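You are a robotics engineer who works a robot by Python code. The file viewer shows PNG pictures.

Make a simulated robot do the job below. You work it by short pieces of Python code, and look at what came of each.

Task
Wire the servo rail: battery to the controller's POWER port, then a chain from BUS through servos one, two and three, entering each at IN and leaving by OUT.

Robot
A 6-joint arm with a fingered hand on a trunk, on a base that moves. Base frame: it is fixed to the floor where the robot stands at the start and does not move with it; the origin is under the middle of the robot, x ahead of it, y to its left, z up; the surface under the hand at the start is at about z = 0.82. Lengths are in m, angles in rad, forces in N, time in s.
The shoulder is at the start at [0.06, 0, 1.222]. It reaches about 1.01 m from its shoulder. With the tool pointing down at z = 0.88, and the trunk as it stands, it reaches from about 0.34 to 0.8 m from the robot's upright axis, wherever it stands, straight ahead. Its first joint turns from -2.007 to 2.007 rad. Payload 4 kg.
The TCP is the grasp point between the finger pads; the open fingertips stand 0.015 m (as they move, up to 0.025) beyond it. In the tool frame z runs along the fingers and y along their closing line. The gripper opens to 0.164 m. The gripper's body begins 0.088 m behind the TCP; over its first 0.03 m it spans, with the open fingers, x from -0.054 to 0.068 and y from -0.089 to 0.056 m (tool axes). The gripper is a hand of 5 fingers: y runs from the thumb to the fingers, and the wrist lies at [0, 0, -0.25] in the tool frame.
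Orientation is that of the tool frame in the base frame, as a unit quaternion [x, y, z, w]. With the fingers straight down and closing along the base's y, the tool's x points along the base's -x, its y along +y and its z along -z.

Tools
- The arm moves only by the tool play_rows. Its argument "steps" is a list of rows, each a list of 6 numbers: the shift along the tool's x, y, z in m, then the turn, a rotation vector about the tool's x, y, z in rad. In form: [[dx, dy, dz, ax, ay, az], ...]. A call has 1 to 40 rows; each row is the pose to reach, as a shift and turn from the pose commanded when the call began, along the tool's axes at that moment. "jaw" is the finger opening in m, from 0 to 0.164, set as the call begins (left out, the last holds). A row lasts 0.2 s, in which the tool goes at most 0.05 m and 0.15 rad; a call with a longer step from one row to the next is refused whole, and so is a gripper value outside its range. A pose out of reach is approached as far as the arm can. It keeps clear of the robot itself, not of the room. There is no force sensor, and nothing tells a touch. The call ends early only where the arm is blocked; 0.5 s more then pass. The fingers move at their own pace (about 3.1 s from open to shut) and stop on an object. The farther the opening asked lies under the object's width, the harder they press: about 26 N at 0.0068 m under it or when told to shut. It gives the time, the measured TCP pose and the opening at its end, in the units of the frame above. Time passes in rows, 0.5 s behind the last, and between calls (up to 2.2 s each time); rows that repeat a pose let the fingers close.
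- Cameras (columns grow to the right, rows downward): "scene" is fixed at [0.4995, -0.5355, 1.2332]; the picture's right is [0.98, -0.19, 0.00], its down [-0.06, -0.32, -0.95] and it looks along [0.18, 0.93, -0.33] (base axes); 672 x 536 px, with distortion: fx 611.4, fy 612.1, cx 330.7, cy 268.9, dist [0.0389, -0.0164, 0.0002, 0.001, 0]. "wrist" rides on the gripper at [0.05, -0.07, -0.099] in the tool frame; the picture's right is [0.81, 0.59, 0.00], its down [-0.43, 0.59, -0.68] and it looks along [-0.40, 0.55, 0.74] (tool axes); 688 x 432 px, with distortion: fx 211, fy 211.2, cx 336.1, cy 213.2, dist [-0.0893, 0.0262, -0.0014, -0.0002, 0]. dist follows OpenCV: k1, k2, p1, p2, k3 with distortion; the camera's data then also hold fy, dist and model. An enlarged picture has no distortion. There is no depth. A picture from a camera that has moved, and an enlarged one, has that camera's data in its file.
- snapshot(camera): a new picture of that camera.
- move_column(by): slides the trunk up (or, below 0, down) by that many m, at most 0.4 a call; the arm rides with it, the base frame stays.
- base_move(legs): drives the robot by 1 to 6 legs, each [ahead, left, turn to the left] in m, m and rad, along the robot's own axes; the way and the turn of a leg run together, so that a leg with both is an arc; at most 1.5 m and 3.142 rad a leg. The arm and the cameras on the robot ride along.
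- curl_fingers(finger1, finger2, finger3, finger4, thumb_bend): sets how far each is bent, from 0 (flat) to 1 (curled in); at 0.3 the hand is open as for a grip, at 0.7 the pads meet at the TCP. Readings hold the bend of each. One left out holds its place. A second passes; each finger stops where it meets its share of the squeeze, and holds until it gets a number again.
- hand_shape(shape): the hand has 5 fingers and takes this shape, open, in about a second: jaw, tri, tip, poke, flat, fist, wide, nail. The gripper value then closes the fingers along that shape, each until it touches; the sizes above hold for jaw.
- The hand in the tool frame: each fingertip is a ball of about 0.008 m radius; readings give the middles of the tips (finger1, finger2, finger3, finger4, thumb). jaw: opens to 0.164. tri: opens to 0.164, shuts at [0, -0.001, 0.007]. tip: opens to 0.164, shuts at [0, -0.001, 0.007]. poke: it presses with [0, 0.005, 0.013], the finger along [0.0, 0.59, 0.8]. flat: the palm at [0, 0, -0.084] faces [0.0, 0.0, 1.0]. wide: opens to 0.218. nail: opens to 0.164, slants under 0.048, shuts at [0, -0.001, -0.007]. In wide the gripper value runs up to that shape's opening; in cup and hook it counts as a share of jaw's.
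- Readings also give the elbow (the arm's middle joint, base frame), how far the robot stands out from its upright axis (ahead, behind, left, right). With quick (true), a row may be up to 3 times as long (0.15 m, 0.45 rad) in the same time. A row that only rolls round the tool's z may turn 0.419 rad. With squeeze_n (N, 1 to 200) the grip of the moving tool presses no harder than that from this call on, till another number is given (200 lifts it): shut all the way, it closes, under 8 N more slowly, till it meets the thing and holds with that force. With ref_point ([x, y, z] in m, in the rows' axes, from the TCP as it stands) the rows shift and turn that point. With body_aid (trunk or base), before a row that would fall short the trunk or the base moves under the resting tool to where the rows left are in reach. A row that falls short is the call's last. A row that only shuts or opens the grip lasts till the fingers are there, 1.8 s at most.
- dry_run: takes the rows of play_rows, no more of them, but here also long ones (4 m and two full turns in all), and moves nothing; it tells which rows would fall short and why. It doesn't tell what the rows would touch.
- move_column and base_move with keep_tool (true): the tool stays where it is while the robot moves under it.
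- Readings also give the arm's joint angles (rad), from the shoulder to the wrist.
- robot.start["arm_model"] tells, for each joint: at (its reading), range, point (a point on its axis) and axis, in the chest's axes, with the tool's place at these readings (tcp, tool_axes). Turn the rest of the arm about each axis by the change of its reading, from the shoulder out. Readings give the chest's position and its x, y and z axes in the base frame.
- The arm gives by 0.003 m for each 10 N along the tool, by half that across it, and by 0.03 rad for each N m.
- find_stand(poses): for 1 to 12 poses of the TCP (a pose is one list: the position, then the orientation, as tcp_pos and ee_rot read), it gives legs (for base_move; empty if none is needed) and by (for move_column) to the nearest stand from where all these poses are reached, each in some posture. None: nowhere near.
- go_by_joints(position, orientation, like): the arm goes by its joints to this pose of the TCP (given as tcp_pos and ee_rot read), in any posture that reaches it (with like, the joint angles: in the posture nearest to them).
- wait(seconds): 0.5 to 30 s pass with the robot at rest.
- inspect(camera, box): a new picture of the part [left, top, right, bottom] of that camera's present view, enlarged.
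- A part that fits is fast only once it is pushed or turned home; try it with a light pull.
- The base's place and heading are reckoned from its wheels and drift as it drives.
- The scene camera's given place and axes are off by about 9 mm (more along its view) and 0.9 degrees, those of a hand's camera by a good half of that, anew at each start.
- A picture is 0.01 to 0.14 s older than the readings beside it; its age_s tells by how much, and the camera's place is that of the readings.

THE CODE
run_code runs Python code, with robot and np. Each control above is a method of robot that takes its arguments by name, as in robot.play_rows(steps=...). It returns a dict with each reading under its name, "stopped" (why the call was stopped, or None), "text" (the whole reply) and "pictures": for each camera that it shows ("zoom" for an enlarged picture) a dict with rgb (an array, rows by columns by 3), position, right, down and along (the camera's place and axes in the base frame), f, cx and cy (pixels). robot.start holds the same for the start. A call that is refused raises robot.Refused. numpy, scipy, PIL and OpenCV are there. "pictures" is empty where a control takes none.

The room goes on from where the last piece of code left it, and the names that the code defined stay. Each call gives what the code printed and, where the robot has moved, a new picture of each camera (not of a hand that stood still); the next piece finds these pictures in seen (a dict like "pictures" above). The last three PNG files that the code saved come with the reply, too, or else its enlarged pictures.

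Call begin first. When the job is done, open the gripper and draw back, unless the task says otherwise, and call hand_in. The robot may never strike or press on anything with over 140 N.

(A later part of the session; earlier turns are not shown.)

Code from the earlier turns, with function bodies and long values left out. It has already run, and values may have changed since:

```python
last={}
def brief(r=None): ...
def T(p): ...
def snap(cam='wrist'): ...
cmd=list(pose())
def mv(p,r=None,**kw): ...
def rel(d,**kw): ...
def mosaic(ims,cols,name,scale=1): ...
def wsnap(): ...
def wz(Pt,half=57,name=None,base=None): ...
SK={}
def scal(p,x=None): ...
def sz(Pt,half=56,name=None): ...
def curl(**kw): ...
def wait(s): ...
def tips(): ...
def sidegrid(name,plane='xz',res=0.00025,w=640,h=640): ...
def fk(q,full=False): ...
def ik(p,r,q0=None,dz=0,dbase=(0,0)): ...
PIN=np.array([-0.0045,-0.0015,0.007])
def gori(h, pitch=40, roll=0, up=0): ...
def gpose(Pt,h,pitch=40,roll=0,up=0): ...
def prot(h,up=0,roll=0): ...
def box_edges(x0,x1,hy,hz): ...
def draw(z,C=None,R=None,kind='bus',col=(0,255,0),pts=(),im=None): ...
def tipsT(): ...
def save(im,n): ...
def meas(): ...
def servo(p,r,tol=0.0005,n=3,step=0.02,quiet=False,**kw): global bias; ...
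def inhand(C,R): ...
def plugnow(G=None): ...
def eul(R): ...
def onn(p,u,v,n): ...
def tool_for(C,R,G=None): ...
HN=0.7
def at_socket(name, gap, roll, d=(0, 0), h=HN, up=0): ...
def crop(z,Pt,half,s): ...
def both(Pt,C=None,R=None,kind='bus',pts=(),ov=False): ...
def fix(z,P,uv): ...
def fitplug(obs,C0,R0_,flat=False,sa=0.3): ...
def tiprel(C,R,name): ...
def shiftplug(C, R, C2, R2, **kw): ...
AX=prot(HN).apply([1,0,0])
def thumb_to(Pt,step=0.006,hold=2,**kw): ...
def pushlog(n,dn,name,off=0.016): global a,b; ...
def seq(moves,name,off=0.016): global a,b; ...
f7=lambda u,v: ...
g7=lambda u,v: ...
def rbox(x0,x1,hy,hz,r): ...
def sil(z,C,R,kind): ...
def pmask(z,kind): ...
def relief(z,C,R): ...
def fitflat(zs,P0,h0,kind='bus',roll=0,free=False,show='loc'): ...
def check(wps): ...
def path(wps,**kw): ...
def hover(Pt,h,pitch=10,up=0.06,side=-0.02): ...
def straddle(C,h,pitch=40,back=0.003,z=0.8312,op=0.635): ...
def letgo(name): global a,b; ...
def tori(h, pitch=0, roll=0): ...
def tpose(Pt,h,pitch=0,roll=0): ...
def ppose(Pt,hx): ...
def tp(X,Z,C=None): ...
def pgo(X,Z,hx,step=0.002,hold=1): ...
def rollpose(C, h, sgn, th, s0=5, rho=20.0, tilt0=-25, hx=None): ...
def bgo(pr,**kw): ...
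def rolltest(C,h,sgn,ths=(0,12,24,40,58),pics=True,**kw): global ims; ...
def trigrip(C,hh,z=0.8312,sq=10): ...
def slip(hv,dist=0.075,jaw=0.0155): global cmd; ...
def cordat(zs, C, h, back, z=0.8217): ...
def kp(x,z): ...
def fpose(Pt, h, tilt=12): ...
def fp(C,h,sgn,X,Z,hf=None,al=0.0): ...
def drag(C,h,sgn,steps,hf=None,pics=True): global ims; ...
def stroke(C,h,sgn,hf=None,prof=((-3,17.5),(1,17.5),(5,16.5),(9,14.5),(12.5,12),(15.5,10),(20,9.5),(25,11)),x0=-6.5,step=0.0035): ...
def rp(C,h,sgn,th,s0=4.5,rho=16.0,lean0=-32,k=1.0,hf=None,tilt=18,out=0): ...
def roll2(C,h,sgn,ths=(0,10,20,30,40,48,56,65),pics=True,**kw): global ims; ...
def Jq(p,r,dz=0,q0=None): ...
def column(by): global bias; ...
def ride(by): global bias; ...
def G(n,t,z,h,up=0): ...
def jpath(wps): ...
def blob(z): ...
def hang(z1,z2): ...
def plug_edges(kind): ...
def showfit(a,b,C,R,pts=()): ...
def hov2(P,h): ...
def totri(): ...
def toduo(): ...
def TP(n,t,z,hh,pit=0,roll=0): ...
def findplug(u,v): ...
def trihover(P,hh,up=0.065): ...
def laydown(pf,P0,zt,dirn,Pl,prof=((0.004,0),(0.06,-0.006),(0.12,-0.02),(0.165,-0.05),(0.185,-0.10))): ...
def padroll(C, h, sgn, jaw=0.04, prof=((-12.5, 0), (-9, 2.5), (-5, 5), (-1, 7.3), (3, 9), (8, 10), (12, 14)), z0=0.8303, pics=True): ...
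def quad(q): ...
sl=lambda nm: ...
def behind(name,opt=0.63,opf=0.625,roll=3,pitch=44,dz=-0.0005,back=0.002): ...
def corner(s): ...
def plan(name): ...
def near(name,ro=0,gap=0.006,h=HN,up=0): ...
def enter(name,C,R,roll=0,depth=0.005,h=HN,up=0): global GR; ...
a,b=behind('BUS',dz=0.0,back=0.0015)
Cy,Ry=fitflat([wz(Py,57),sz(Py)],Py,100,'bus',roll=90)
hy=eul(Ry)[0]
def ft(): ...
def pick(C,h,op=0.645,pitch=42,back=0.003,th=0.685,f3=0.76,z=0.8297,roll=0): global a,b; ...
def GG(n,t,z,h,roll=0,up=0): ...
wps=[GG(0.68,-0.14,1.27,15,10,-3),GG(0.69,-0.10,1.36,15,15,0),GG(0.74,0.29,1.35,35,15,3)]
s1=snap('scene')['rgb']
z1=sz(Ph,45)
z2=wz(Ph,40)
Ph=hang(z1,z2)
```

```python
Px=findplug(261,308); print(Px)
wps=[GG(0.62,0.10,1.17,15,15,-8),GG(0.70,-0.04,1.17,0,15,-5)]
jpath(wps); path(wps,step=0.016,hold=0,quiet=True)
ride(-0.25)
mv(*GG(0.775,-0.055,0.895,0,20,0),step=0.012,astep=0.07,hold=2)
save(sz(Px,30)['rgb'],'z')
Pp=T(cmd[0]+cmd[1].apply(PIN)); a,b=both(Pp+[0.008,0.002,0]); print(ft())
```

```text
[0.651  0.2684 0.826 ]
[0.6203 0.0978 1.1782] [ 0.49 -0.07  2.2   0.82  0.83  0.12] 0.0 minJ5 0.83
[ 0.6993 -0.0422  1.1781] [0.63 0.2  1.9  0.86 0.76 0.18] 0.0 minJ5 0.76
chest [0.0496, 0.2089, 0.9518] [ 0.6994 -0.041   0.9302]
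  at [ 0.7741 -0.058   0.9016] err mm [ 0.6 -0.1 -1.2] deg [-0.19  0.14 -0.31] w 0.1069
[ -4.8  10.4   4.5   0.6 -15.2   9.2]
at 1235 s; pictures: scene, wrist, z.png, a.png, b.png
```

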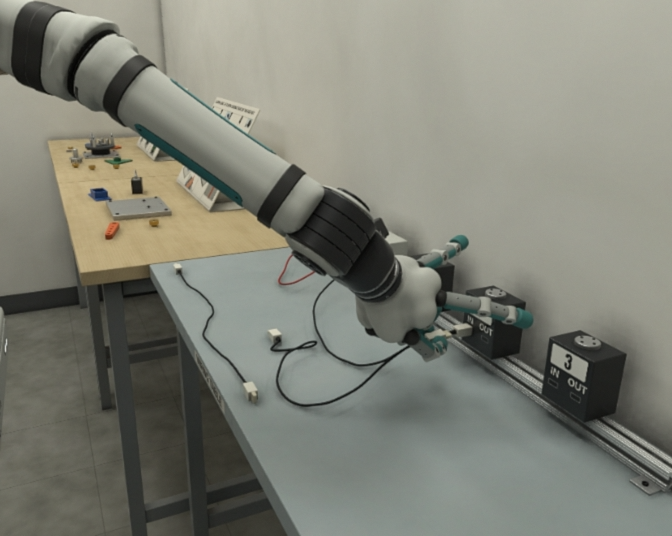

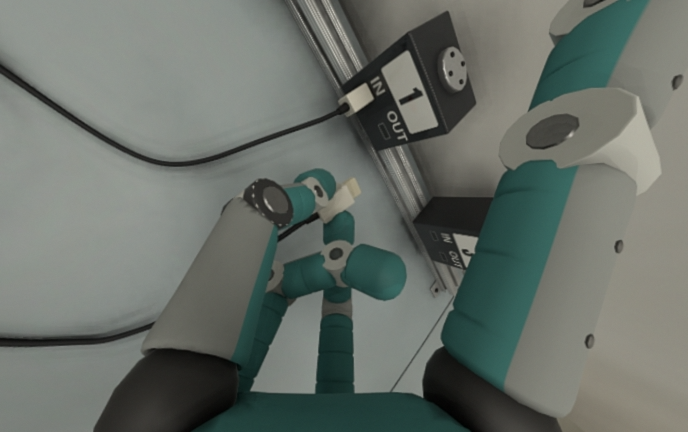

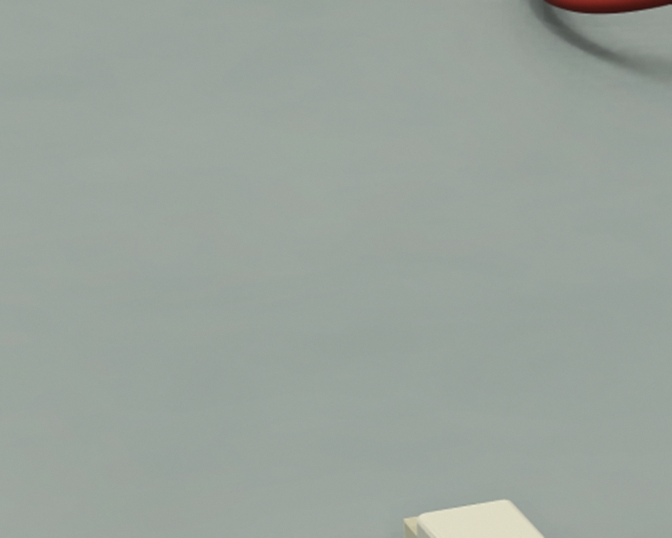

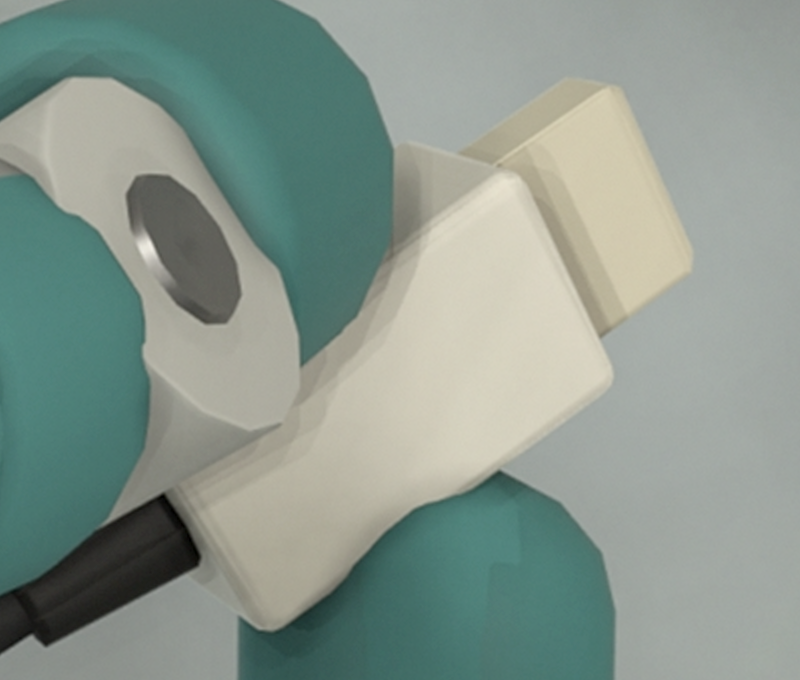

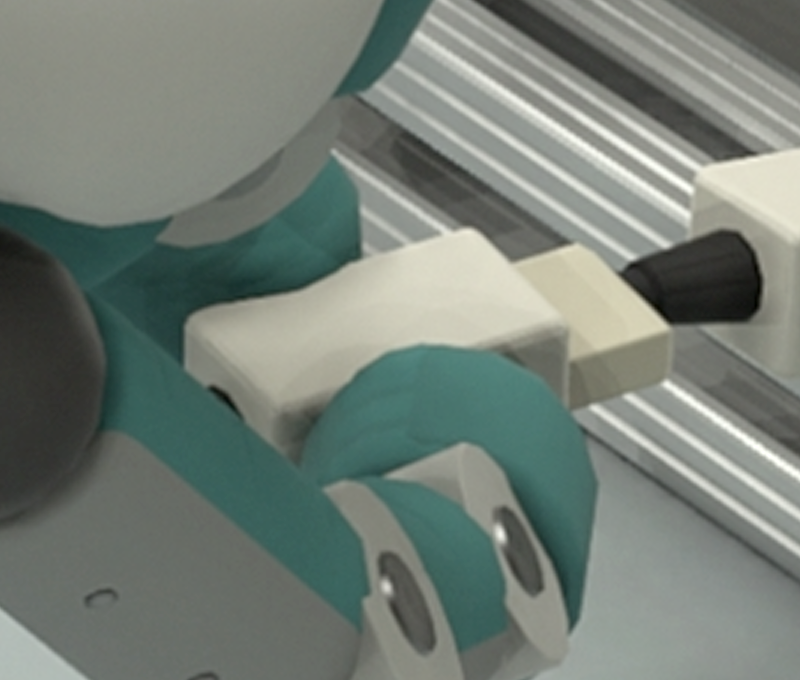

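```python
C,R=fitplug([(a,{'FTL':(515,174),'FTR':(609,376),'RTR':(268,627),'FBL':(403,146),'bTL':(617,88),'bTR':(689,260),'bBL':(570,80),'eTL':(390,260),'eTR':(510,460)}),(b,{'FTL':(472,230),'FTR':(562,322),'RTL':(190,322),'RTR':(277,412),'bTL':(578,246),'bTR':(667,330),'bBR':(665,376)})],Pp,prot(0,5,0),sa=1)
showfit(a,b,C,R); GR=inhand(C,R); plan('1O')
Px=findplug(274,335); print(Px); save(sz(Px,30)['rgb'],'z')
```

```text
plug [ 0.7803 -0.0537  0.892 ] h,up,roll [-2.8  7.3  6.7] rms mm 0.31
[[ 0.9193  0.006   0.9649]
 [ 0.9184 -0.13    0.9255]
 [ 0.8497 -0.0593  0.8724]
 [ 0.8379 -0.0608  0.9278]
 [ 0.85   -0.0327  0.873 ]] ([0.49, 0.61, 1.41, 0.71, 0.75, 0.4], np.float64(0.0))
z [ 0.5881  0.1901 -0.7861] cam [0.8101 0.0085 0.9908]
[0.6368 0.1624 0.826 ]
at 1235 s; pictures: m.png, z.png
```

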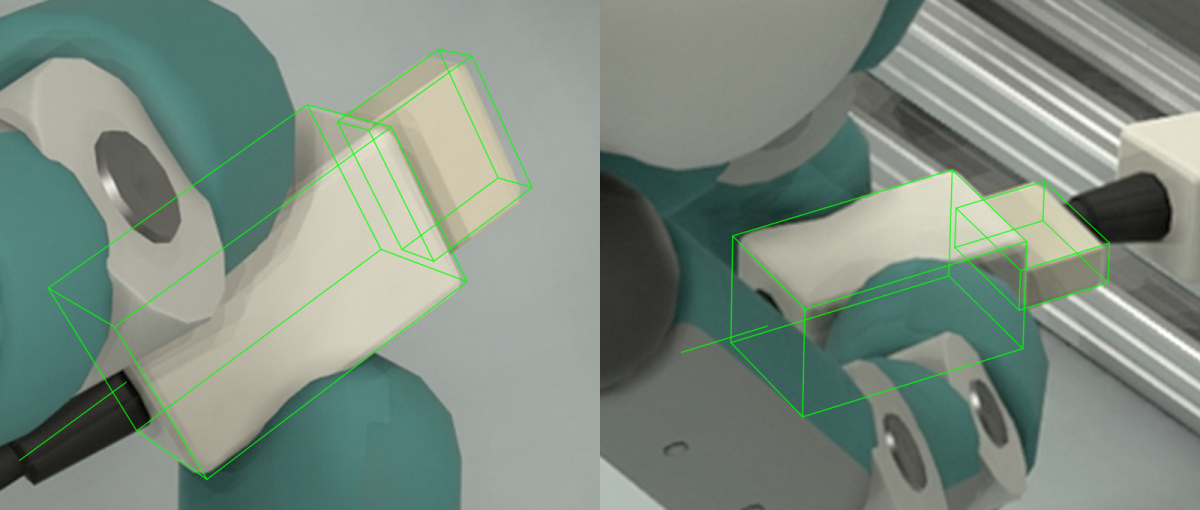

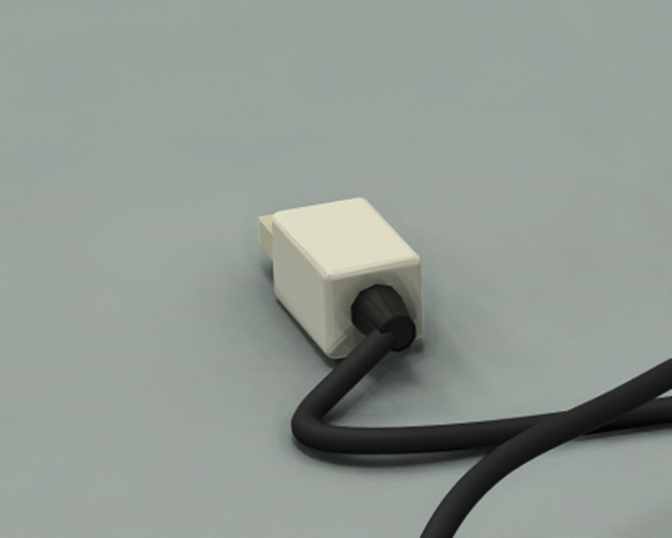

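```python
a,b=near('1O',2,gap=0.010); C,R=plugnow(); print(C,eul(R))
save(wz(SK['1O']+[-0.022,0.014,0],70)['rgb'],'z')
```

```text
tips at half depth [ 0.9194  0.0026  0.9666  0.9184 -0.1319  0.9225] [0.5  0.62 0.   1.4  0.73 0.78 0.39]
  pinch at [ 0.8334 -0.0488  0.8703] err mm [ 0.  -1.3 -0.8] deg [0.1  0.06 0.18] its 2 bias [ 0.1 -0.7 -1.5]
[ -4.8  10.4   4.5   0.6 -15.2   9.2]
[ 0.8374 -0.0472  0.8681] [ 0.9 -0.1  2.1]
at 1238 s; pictures: scene, wrist, a.png, b.png, z.png
```

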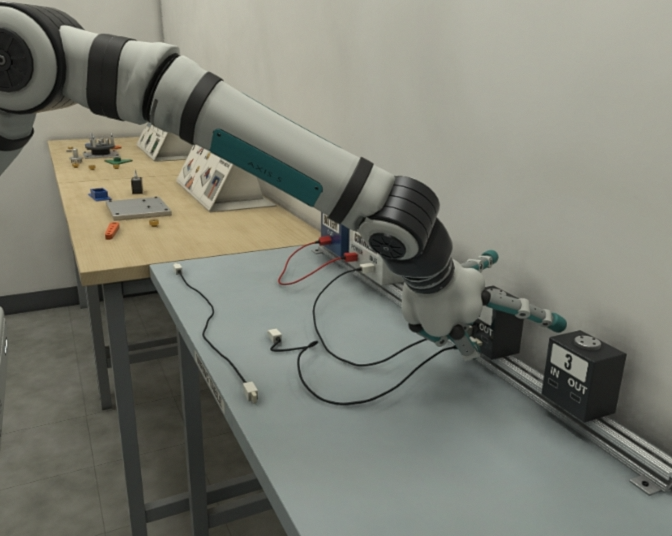

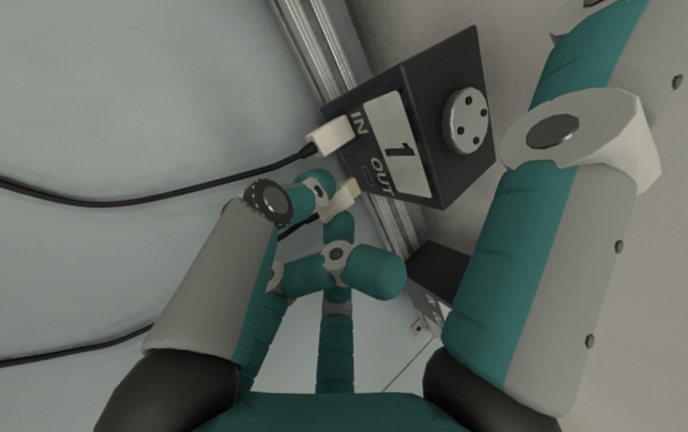

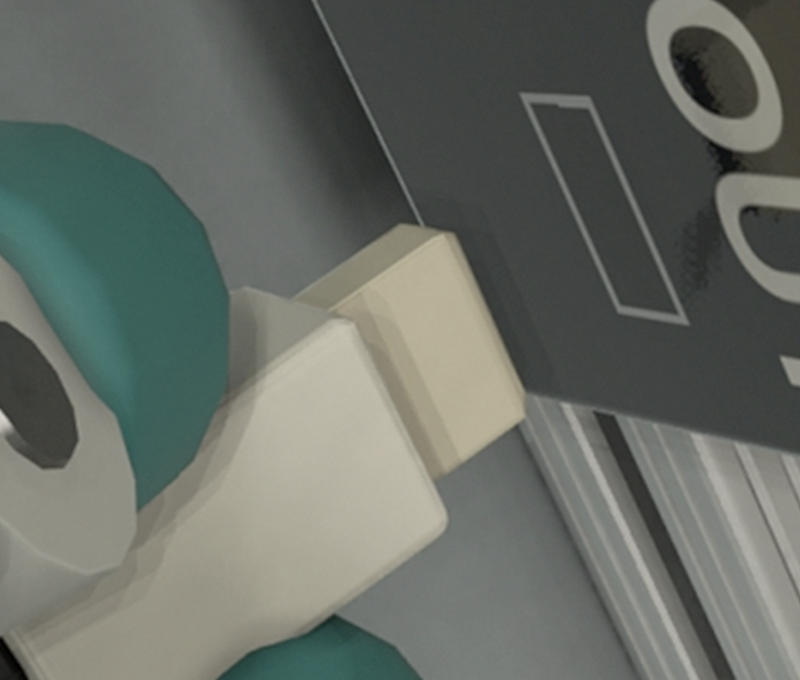

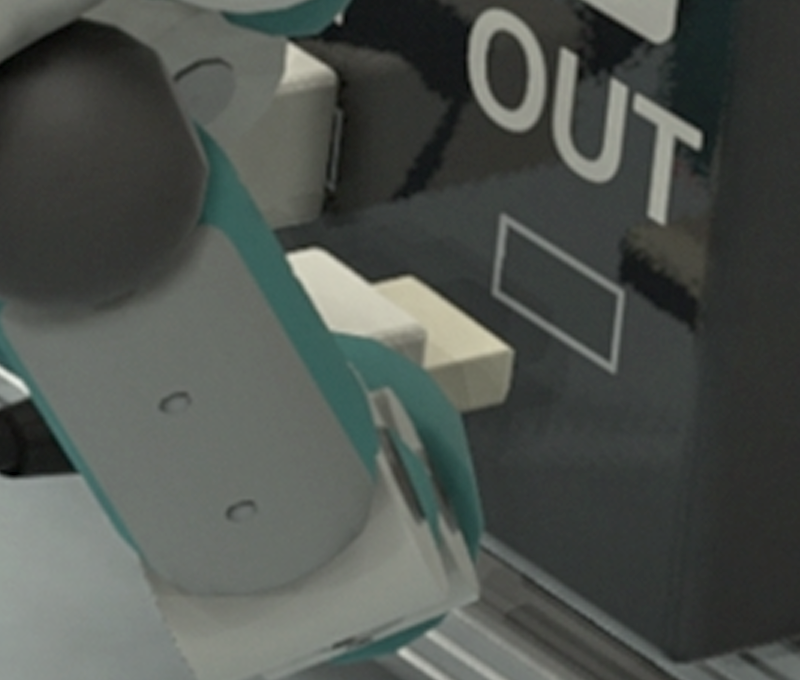

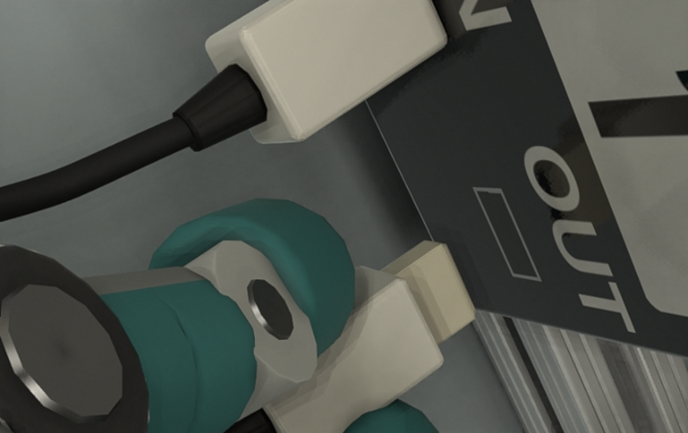

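```python
a2=fix(a,SK['1O'],quad([(521,94),(591,98),(688,324),(619,314)])); b2=fix(b,SK['1O'],quad([(503,214),(625,290),(615,373),(493,293)]))
C,R=fitplug([(a2,{'FTL':(348,322),'FTR':(445,520),'FBL':(245,290),'bTL':(450,235),'bTR':(521,410),'bBL':(403,227),'eTL':(225,405),'eTR':(345,603)}),(b2,{'FTL':(320,250),'FTR':(420,328),'bTL':(411,278),'bTR':(510,351),'bBR':(505,400)})],C,R,sa=0.1)
d=tiprel(C,R,'1O'); showfit(a2,b2,C,R,pts=sl('1O'))
if np.abs(d[1:]).max()<3 and abs(eul(R)[2])<7: enter('1O',C,R,roll=0,depth=0.0045)
```

```text
shift mm [0.9 0.8 0.2]
  shift mm [ 0.7 -1.  -0.6]
plug [ 0.8386 -0.0466  0.8678] h,up,roll [ 0.  -1.8  1.9] rms mm 0.36
  tip rel socket (in, left, up) mm [-8.8 -1.  -1.7]
0 err [-1.1 -0.8  1.9] tips [ -4.7   8.9   4.4   0.6 -15.2   9.2]
at 1241 s; pictures: scene, wrist, m.png, a.png, b.png
```

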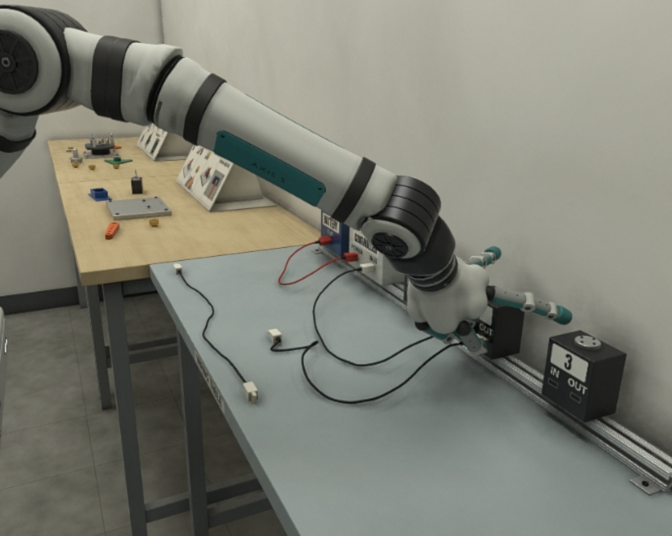

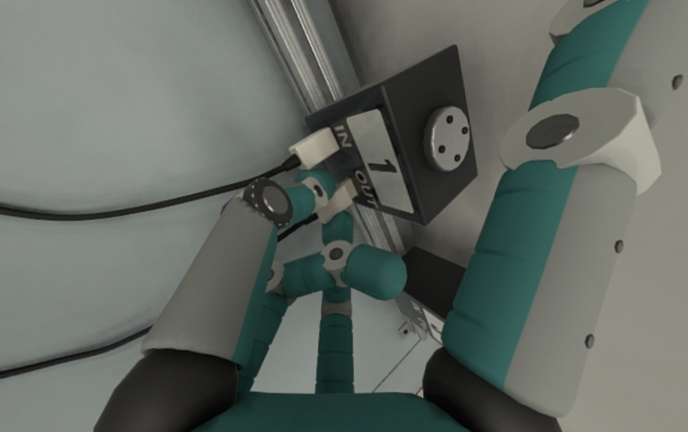

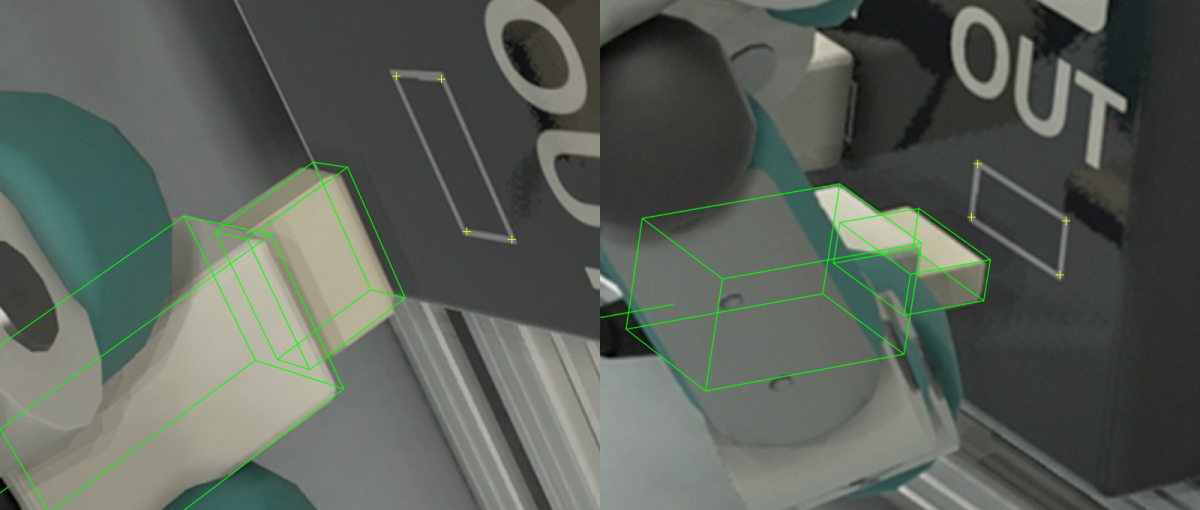

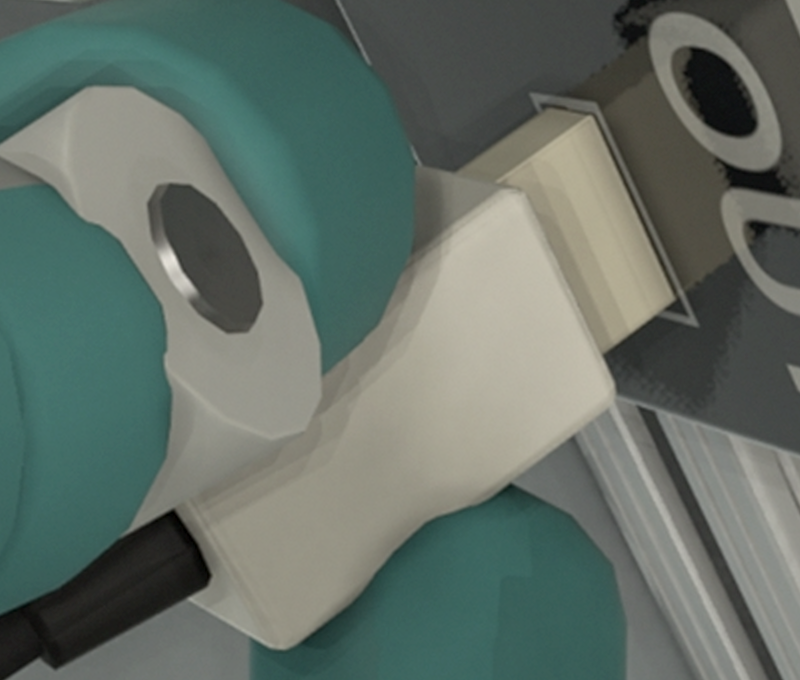

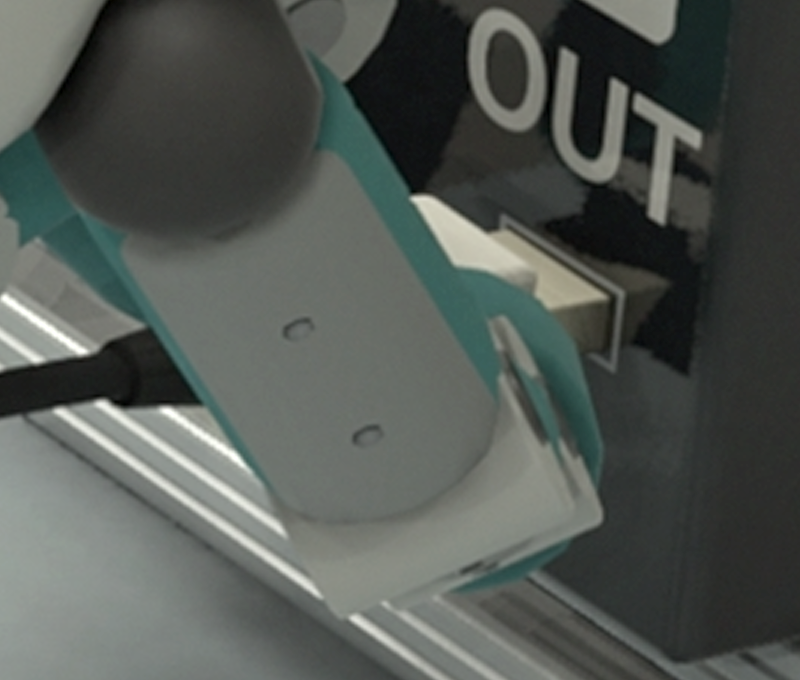

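```python
seq([(3.5,0,-0.3)],'1O'); im0=[a['rgb'],b['rgb']]
def behind2(name,opt=0.657,opf=0.625,roll=7,pitch=44,dz=0.0,back=0.001):
    rel(-AX*back,step=0.001,hold=0,quiet=True)
    curl(thumb_bend=opt,finger3=opf); print(ft())
    rel(-AX*0.016,step=0.003,hold=0,quiet=True)
    Pc=SK[name]+AX*(0.0045-0.034-0.0105)+[0,0,dz]
    servo(*gpose(Pc,HN,pitch,roll),step=0.003,n=2,astep=0.05)
    return both(SK[name]-[0.022,0,0])
a,b=behind2('1O'); mosaic(im0,2,'m',0.6)
```

```text
0 err [-2.9 -0.4  0.4] tips [ -5.4   8.2   5.4  -0.4 -16.4   9.3]
[-15.4  19.7   4.5   0.  -26.5   9.3]
  pinch at [ 0.8288 -0.0471  0.8684] err mm [-0.6 -1.1 -0.4] deg [0.14 0.14 0.29] its 2 bias [-0.1 -1.2 -0.7]
at 1248 s; pictures: scene, wrist, a.png, b.png, m.png
```

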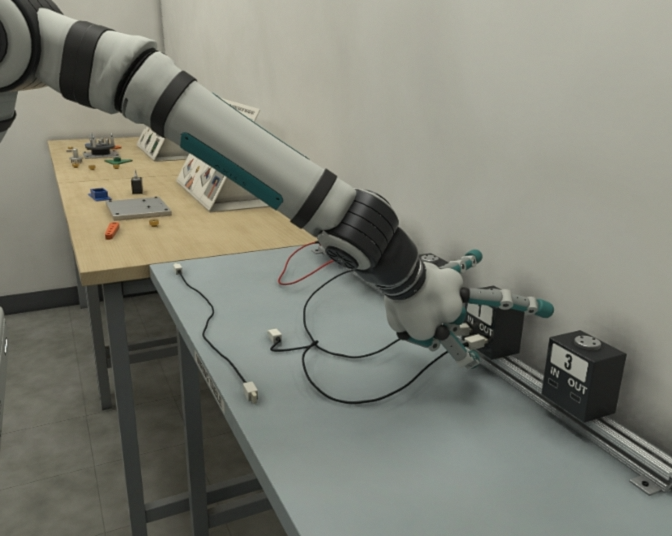

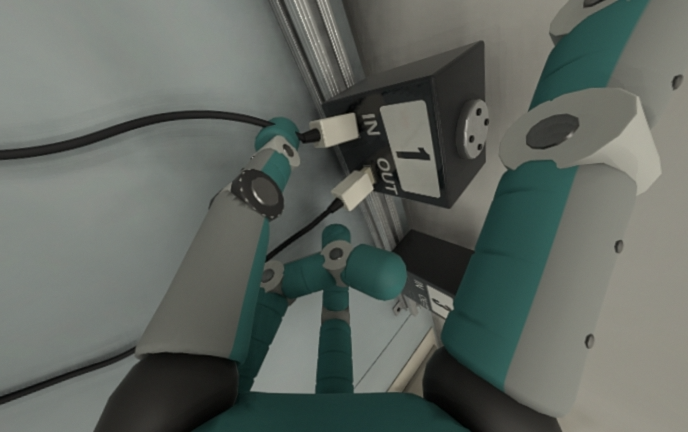

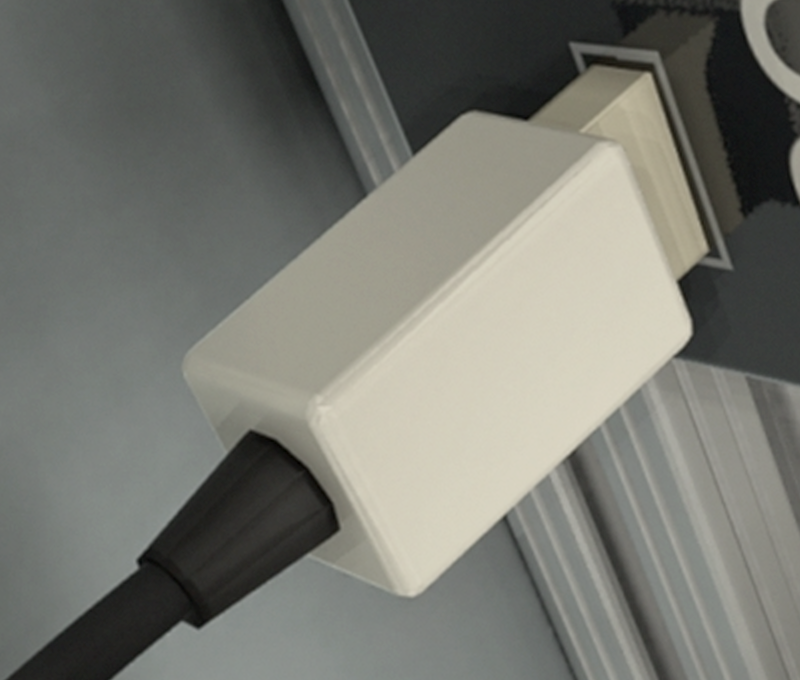

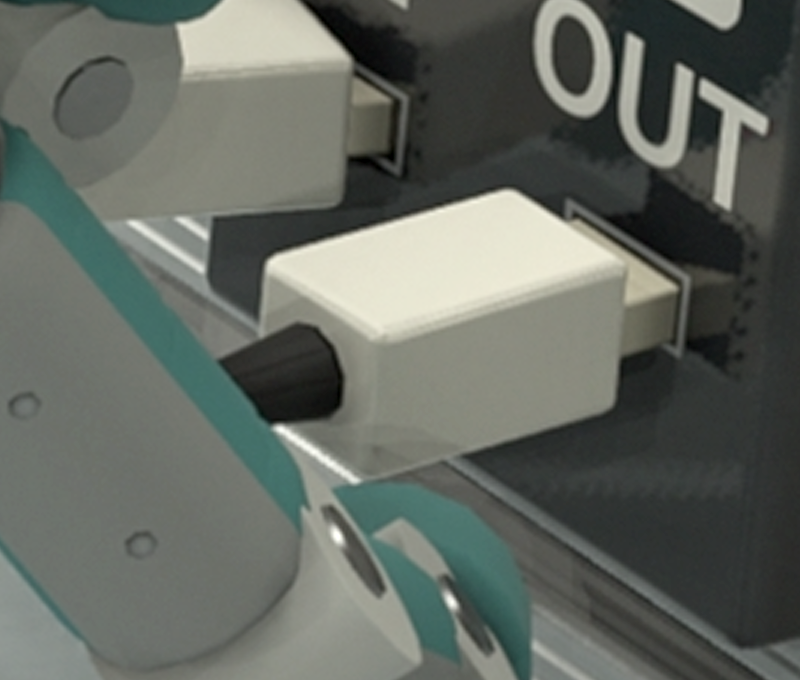

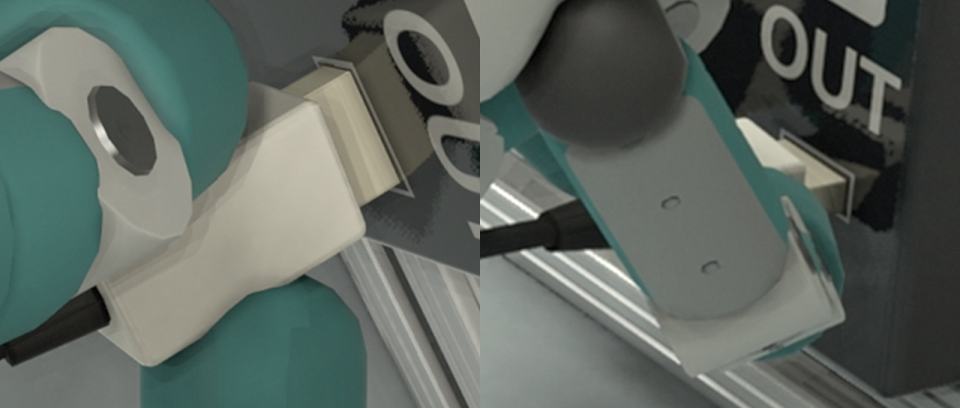

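```python
tips(); print(tipsT()); brief()
save(wz(SK['1I']+[-0.035,-0.005,0],80)['rgb'],'z')
wait(1); tips()
```

```text
bend [0.0, 0.08, 0.62, 1.0, 0.7] w 0.1068
[[117.3 -38.3 -14.9]
 [ 67.9  94.3 -10.3]
 [-14.9  20.2   5.4]
 [ 20.    6.6 -46.3]
 [ -0.1 -47.5  17.9]]
[[ 0.8877  0.0153  0.965 ]
 [ 0.889  -0.124   0.9399]
 [ 0.8256 -0.0703  0.8644]
 [ 0.8104 -0.0542  0.9243]
 [ 0.8281 -0.0001  0.8594]]
t 1248.3 tcp [0.8153, 0.1477, 0.8767] q [0.895, 0.237, 0.374, -0.047] w 0.1068 J [0.49, 0.496, 0.0, 1.651, 0.958, 0.532, 0.065]
bend [0.0, 0.08, 0.62, 1.0, 0.7] w 0.1068
[[117.3 -38.3 -14.9]
 [ 67.9  94.3 -10.3]
 [-13.8  18.7   7.2]
 [ 20.    6.6 -46.3]
 [ -0.4 -47.6  17.4]]
at 1249 s; pictures: scene, wrist, z.png
```

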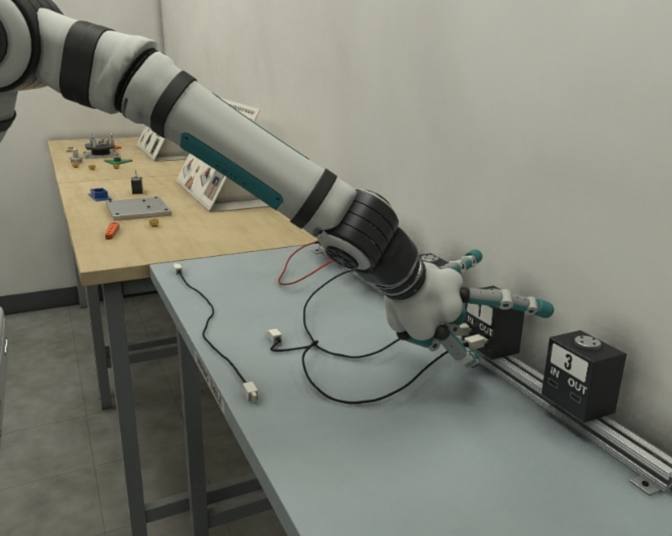

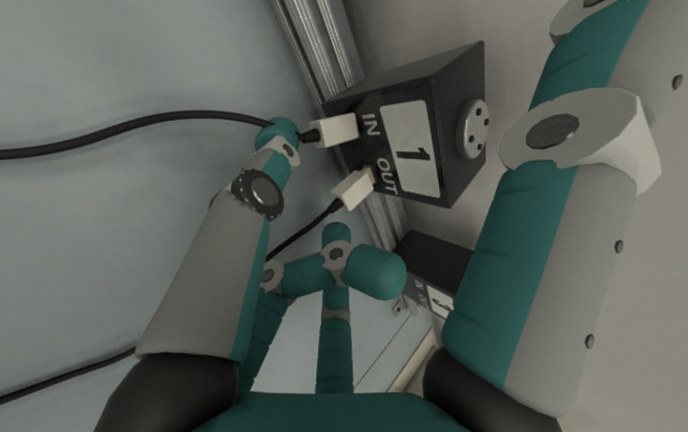

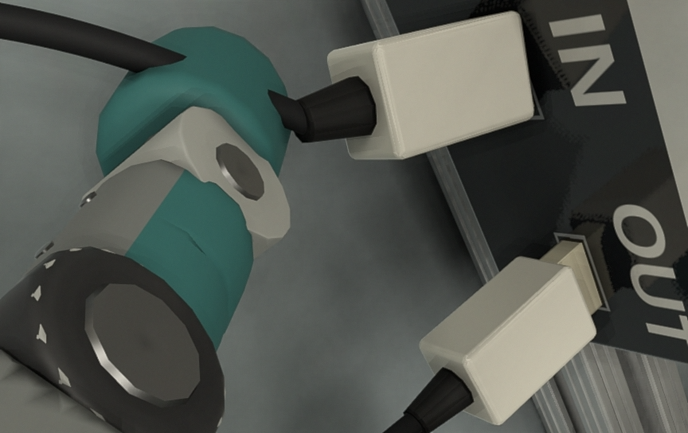

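```python
curl(thumb_bend=0.67); tips()
save(wz(SK['1I']+[-0.03,-0.012,0],85)['rgb'],'z')
```

```text
bend [0.0, 0.08, 0.62, 1.0, 0.67] w 0.1066
[[117.3 -38.3 -14.9]
 [ 67.9  94.3 -10.3]
 [-13.8  18.7   7.2]
 [ 20.    6.6 -46.3]
 [ -0.1 -13.7   7.4]]
at 1250 s; pictures: scene, wrist, z.png
```

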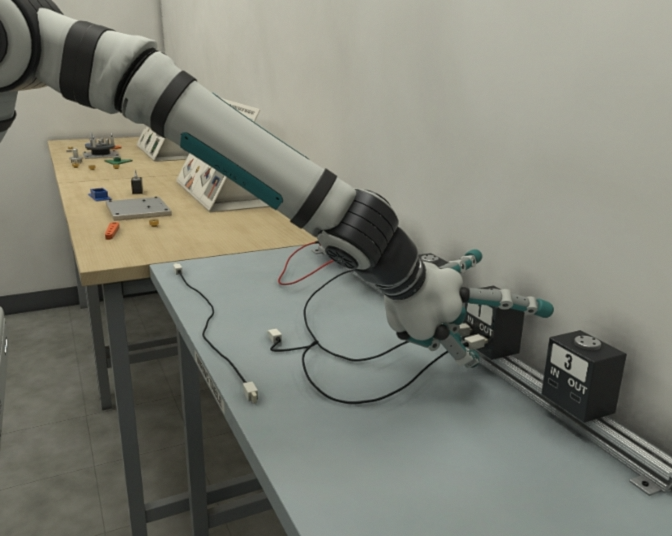

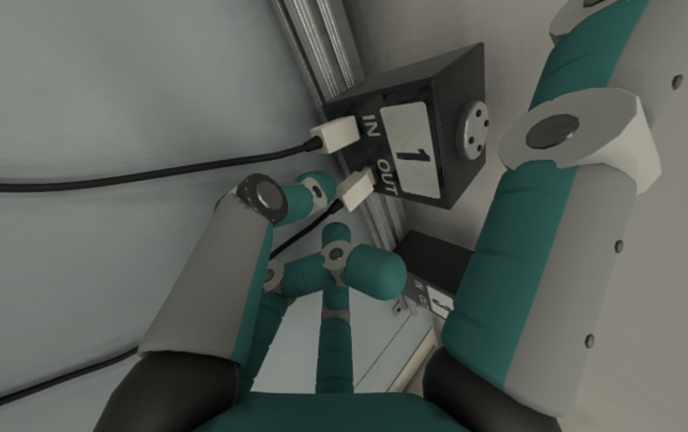

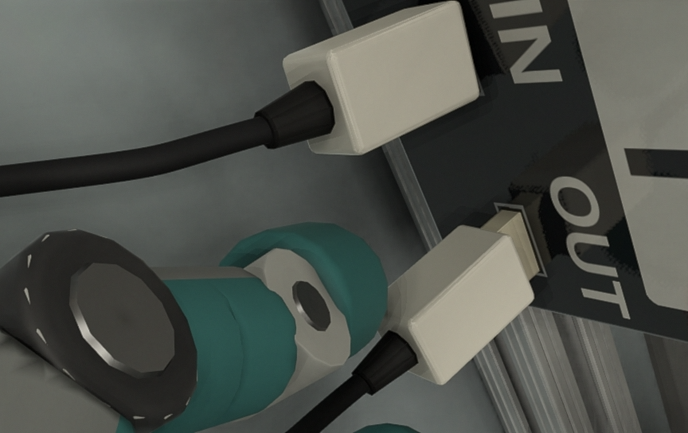

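```python
curl(thumb_bend=0.70,finger3=0.73); print(ft())
seq([(5,0.5,0.5),(3,1,0.3),(2.5,0.5,0),(2,0,0)],'1O',0.018)
```

```text
[ -4.7   8.2   6.2   0.  -10.    8.4]
0 err [-2.9 -0.  -0.3] tips [-6.6  7.2  5.7  0.  -9.4  6.5]
1 err [-4.5 -1.  -0.2] tips [ -6.6   6.9   6.2   0.2 -10.4   7.2]
2 err [-3.4 -0.6  0.2] tips [ -6.6   6.9   6.2   0.2 -10.4   7.2]
3 err [-4.9 -1.   0.2] tips [-6.6  6.9  6.2 -0.1 -8.9  7.7]
at 1258 s; pictures: scene, wrist, m.png
```

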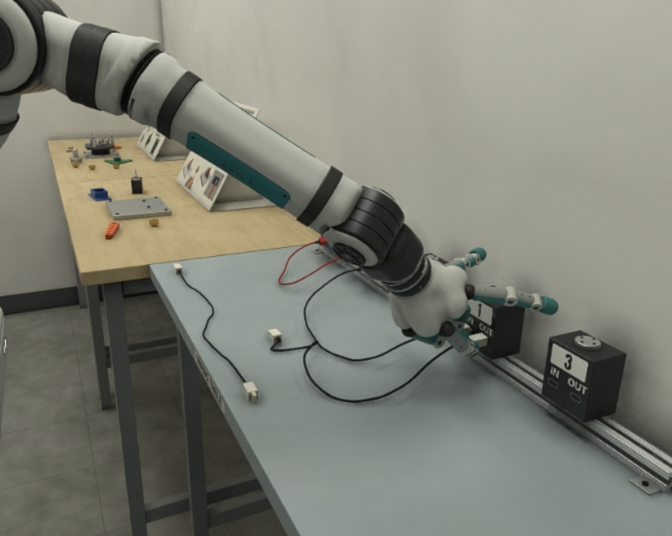

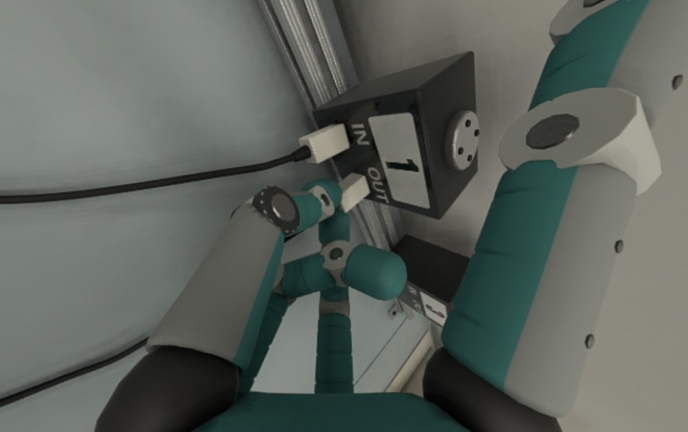

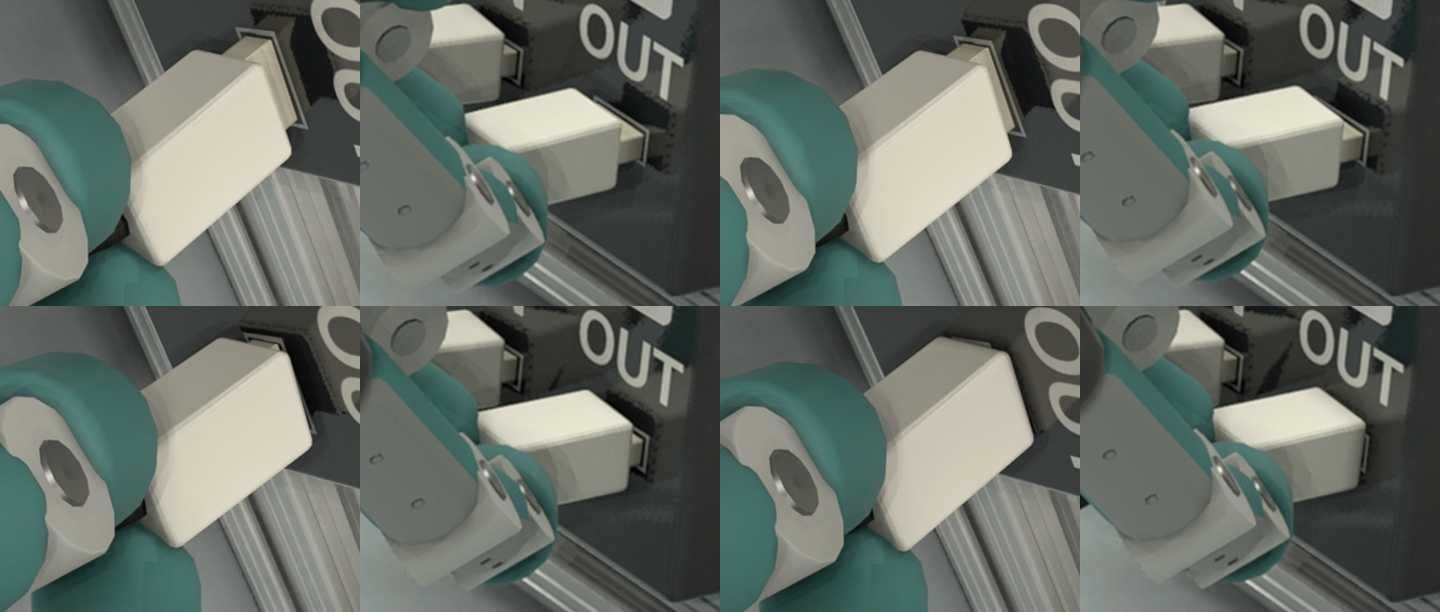

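```python
seq([(1.5,0,0)],'1O',0.018); im0=[a['rgb'],b['rgb']]
def letgo2(opt=0.675,opf=0.66):
    rel(-AX*0.008,step=0.002,hold=0,quiet=True)
    curl(thumb_bend=opt,finger3=opf); print(ft())
    rel([-0.003,0,0.03],step=0.006,hold=1,quiet=True); print(ft())
letgo2()
Pc=SK['1I']+AX*(-0.024-0.004-0.013)
servo(*gpose(Pc+[-0.004,0,0.024],HN,44,-3),step=0.01,n=2)
a,b=both(SK['1I']-[0.02,0,0]); mosaic(im0,2,'m',0.6)
```

```text
0 err [-4.8 -1.6  1. ] tips [-6.6  6.9  6.2  0.  -8.8  6.2]
[-10.1  12.9   7.2   0.4 -14.7   6.5]
[-10.   13.9   6.6   0.4 -14.7   6.5]
  pinch at [ 0.8231 -0.0109  0.8919] err mm [ 0.2  0.9 -1.2] deg [-0.08 -0.09 -0.23] its 2 bias [ 0.3 -1.4 -0.2]
at 1265 s; pictures: scene, wrist, a.png, b.png, m.png
```

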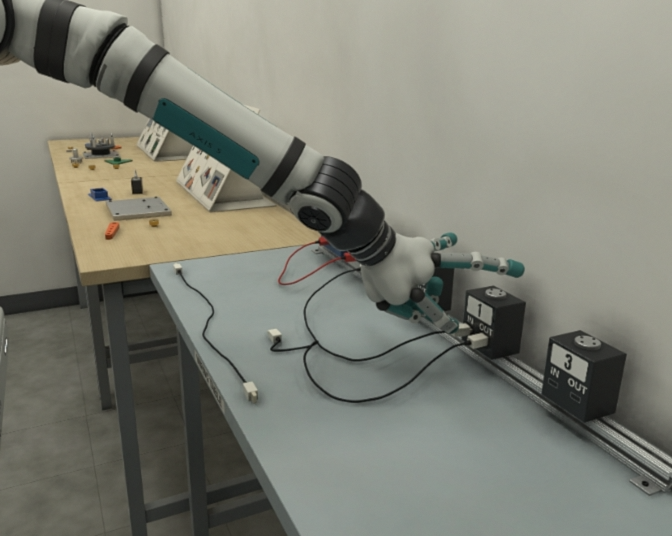

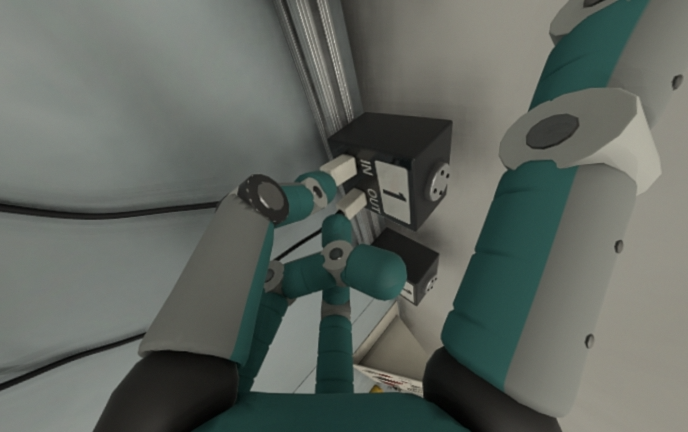

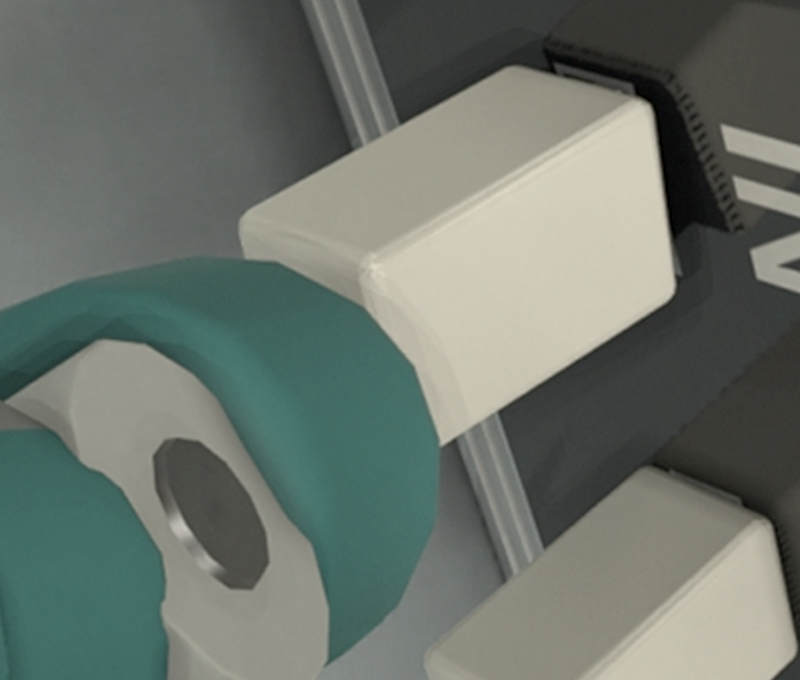

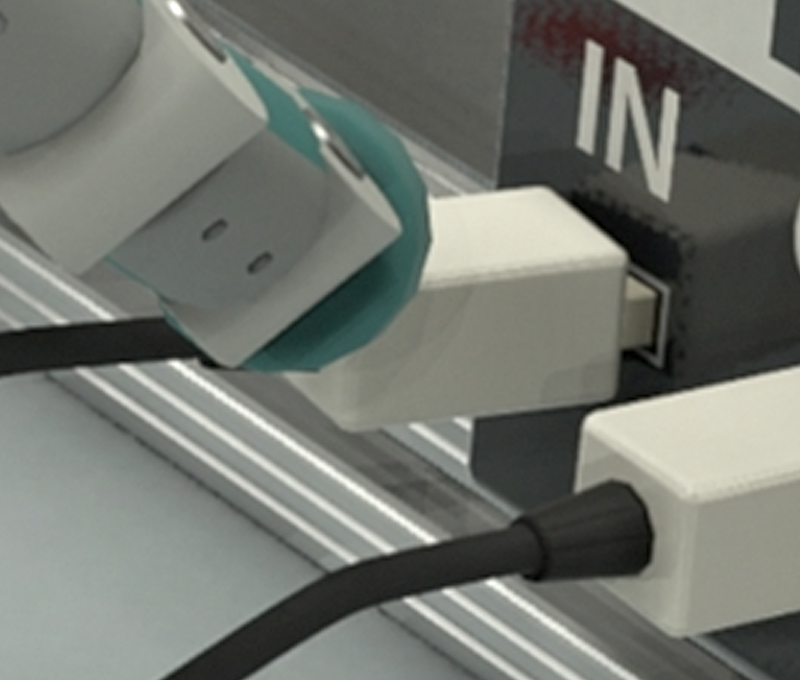

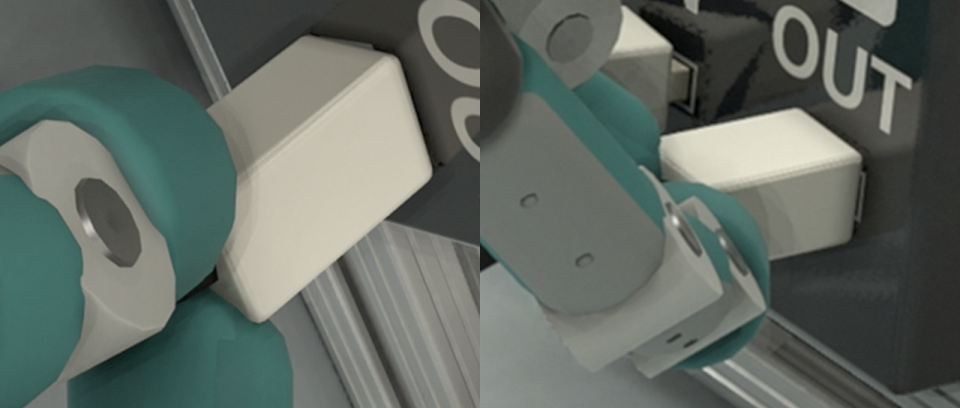

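```python
Pc=SK['1I']+prot(HN).apply([-0.0385,0.0025,0.0003])
servo(*gpose(Pc,HN,44,0),step=0.004,n=2); print(ft())
curl(thumb_bend=0.70,finger3=0.73); print(ft())
seq([(5,-0.7,0),(3,-0.7,0),(2,-0.5,0),(1.5,0,0)],'1I',0.018)
```

```text
pinch at [ 0.8304 -0.0101  0.869 ] err mm [ 1.1 -0.8 -0.5] deg [-0.04  0.18 -0.25] its 2 bias [-0.2 -0.  -1.1]
[-10.   13.9   6.6   0.4 -14.7   6.5]
[-3.9  6.3  5.   0.3 -8.6  6.3]
0 err [-0.9 -1.8  0.2] tips [ -4.2   3.6   3.2   0.3 -11.8   5.9]
1 err [-3.3 -0.7 -0.6] tips [-3.7  6.7  5.1 -0.3 -8.7  6.6]
2 err [-3.9 -2.2  0.3] tips [ -6.1   4.6   4.9  -0.1 -11.2   7. ]
3 err [-5.7 -1.9 -0.2] tips [-3.8  7.4  4.7  0.2 -8.8  8.4]
at 1274 s; pictures: scene, wrist, m.png
```

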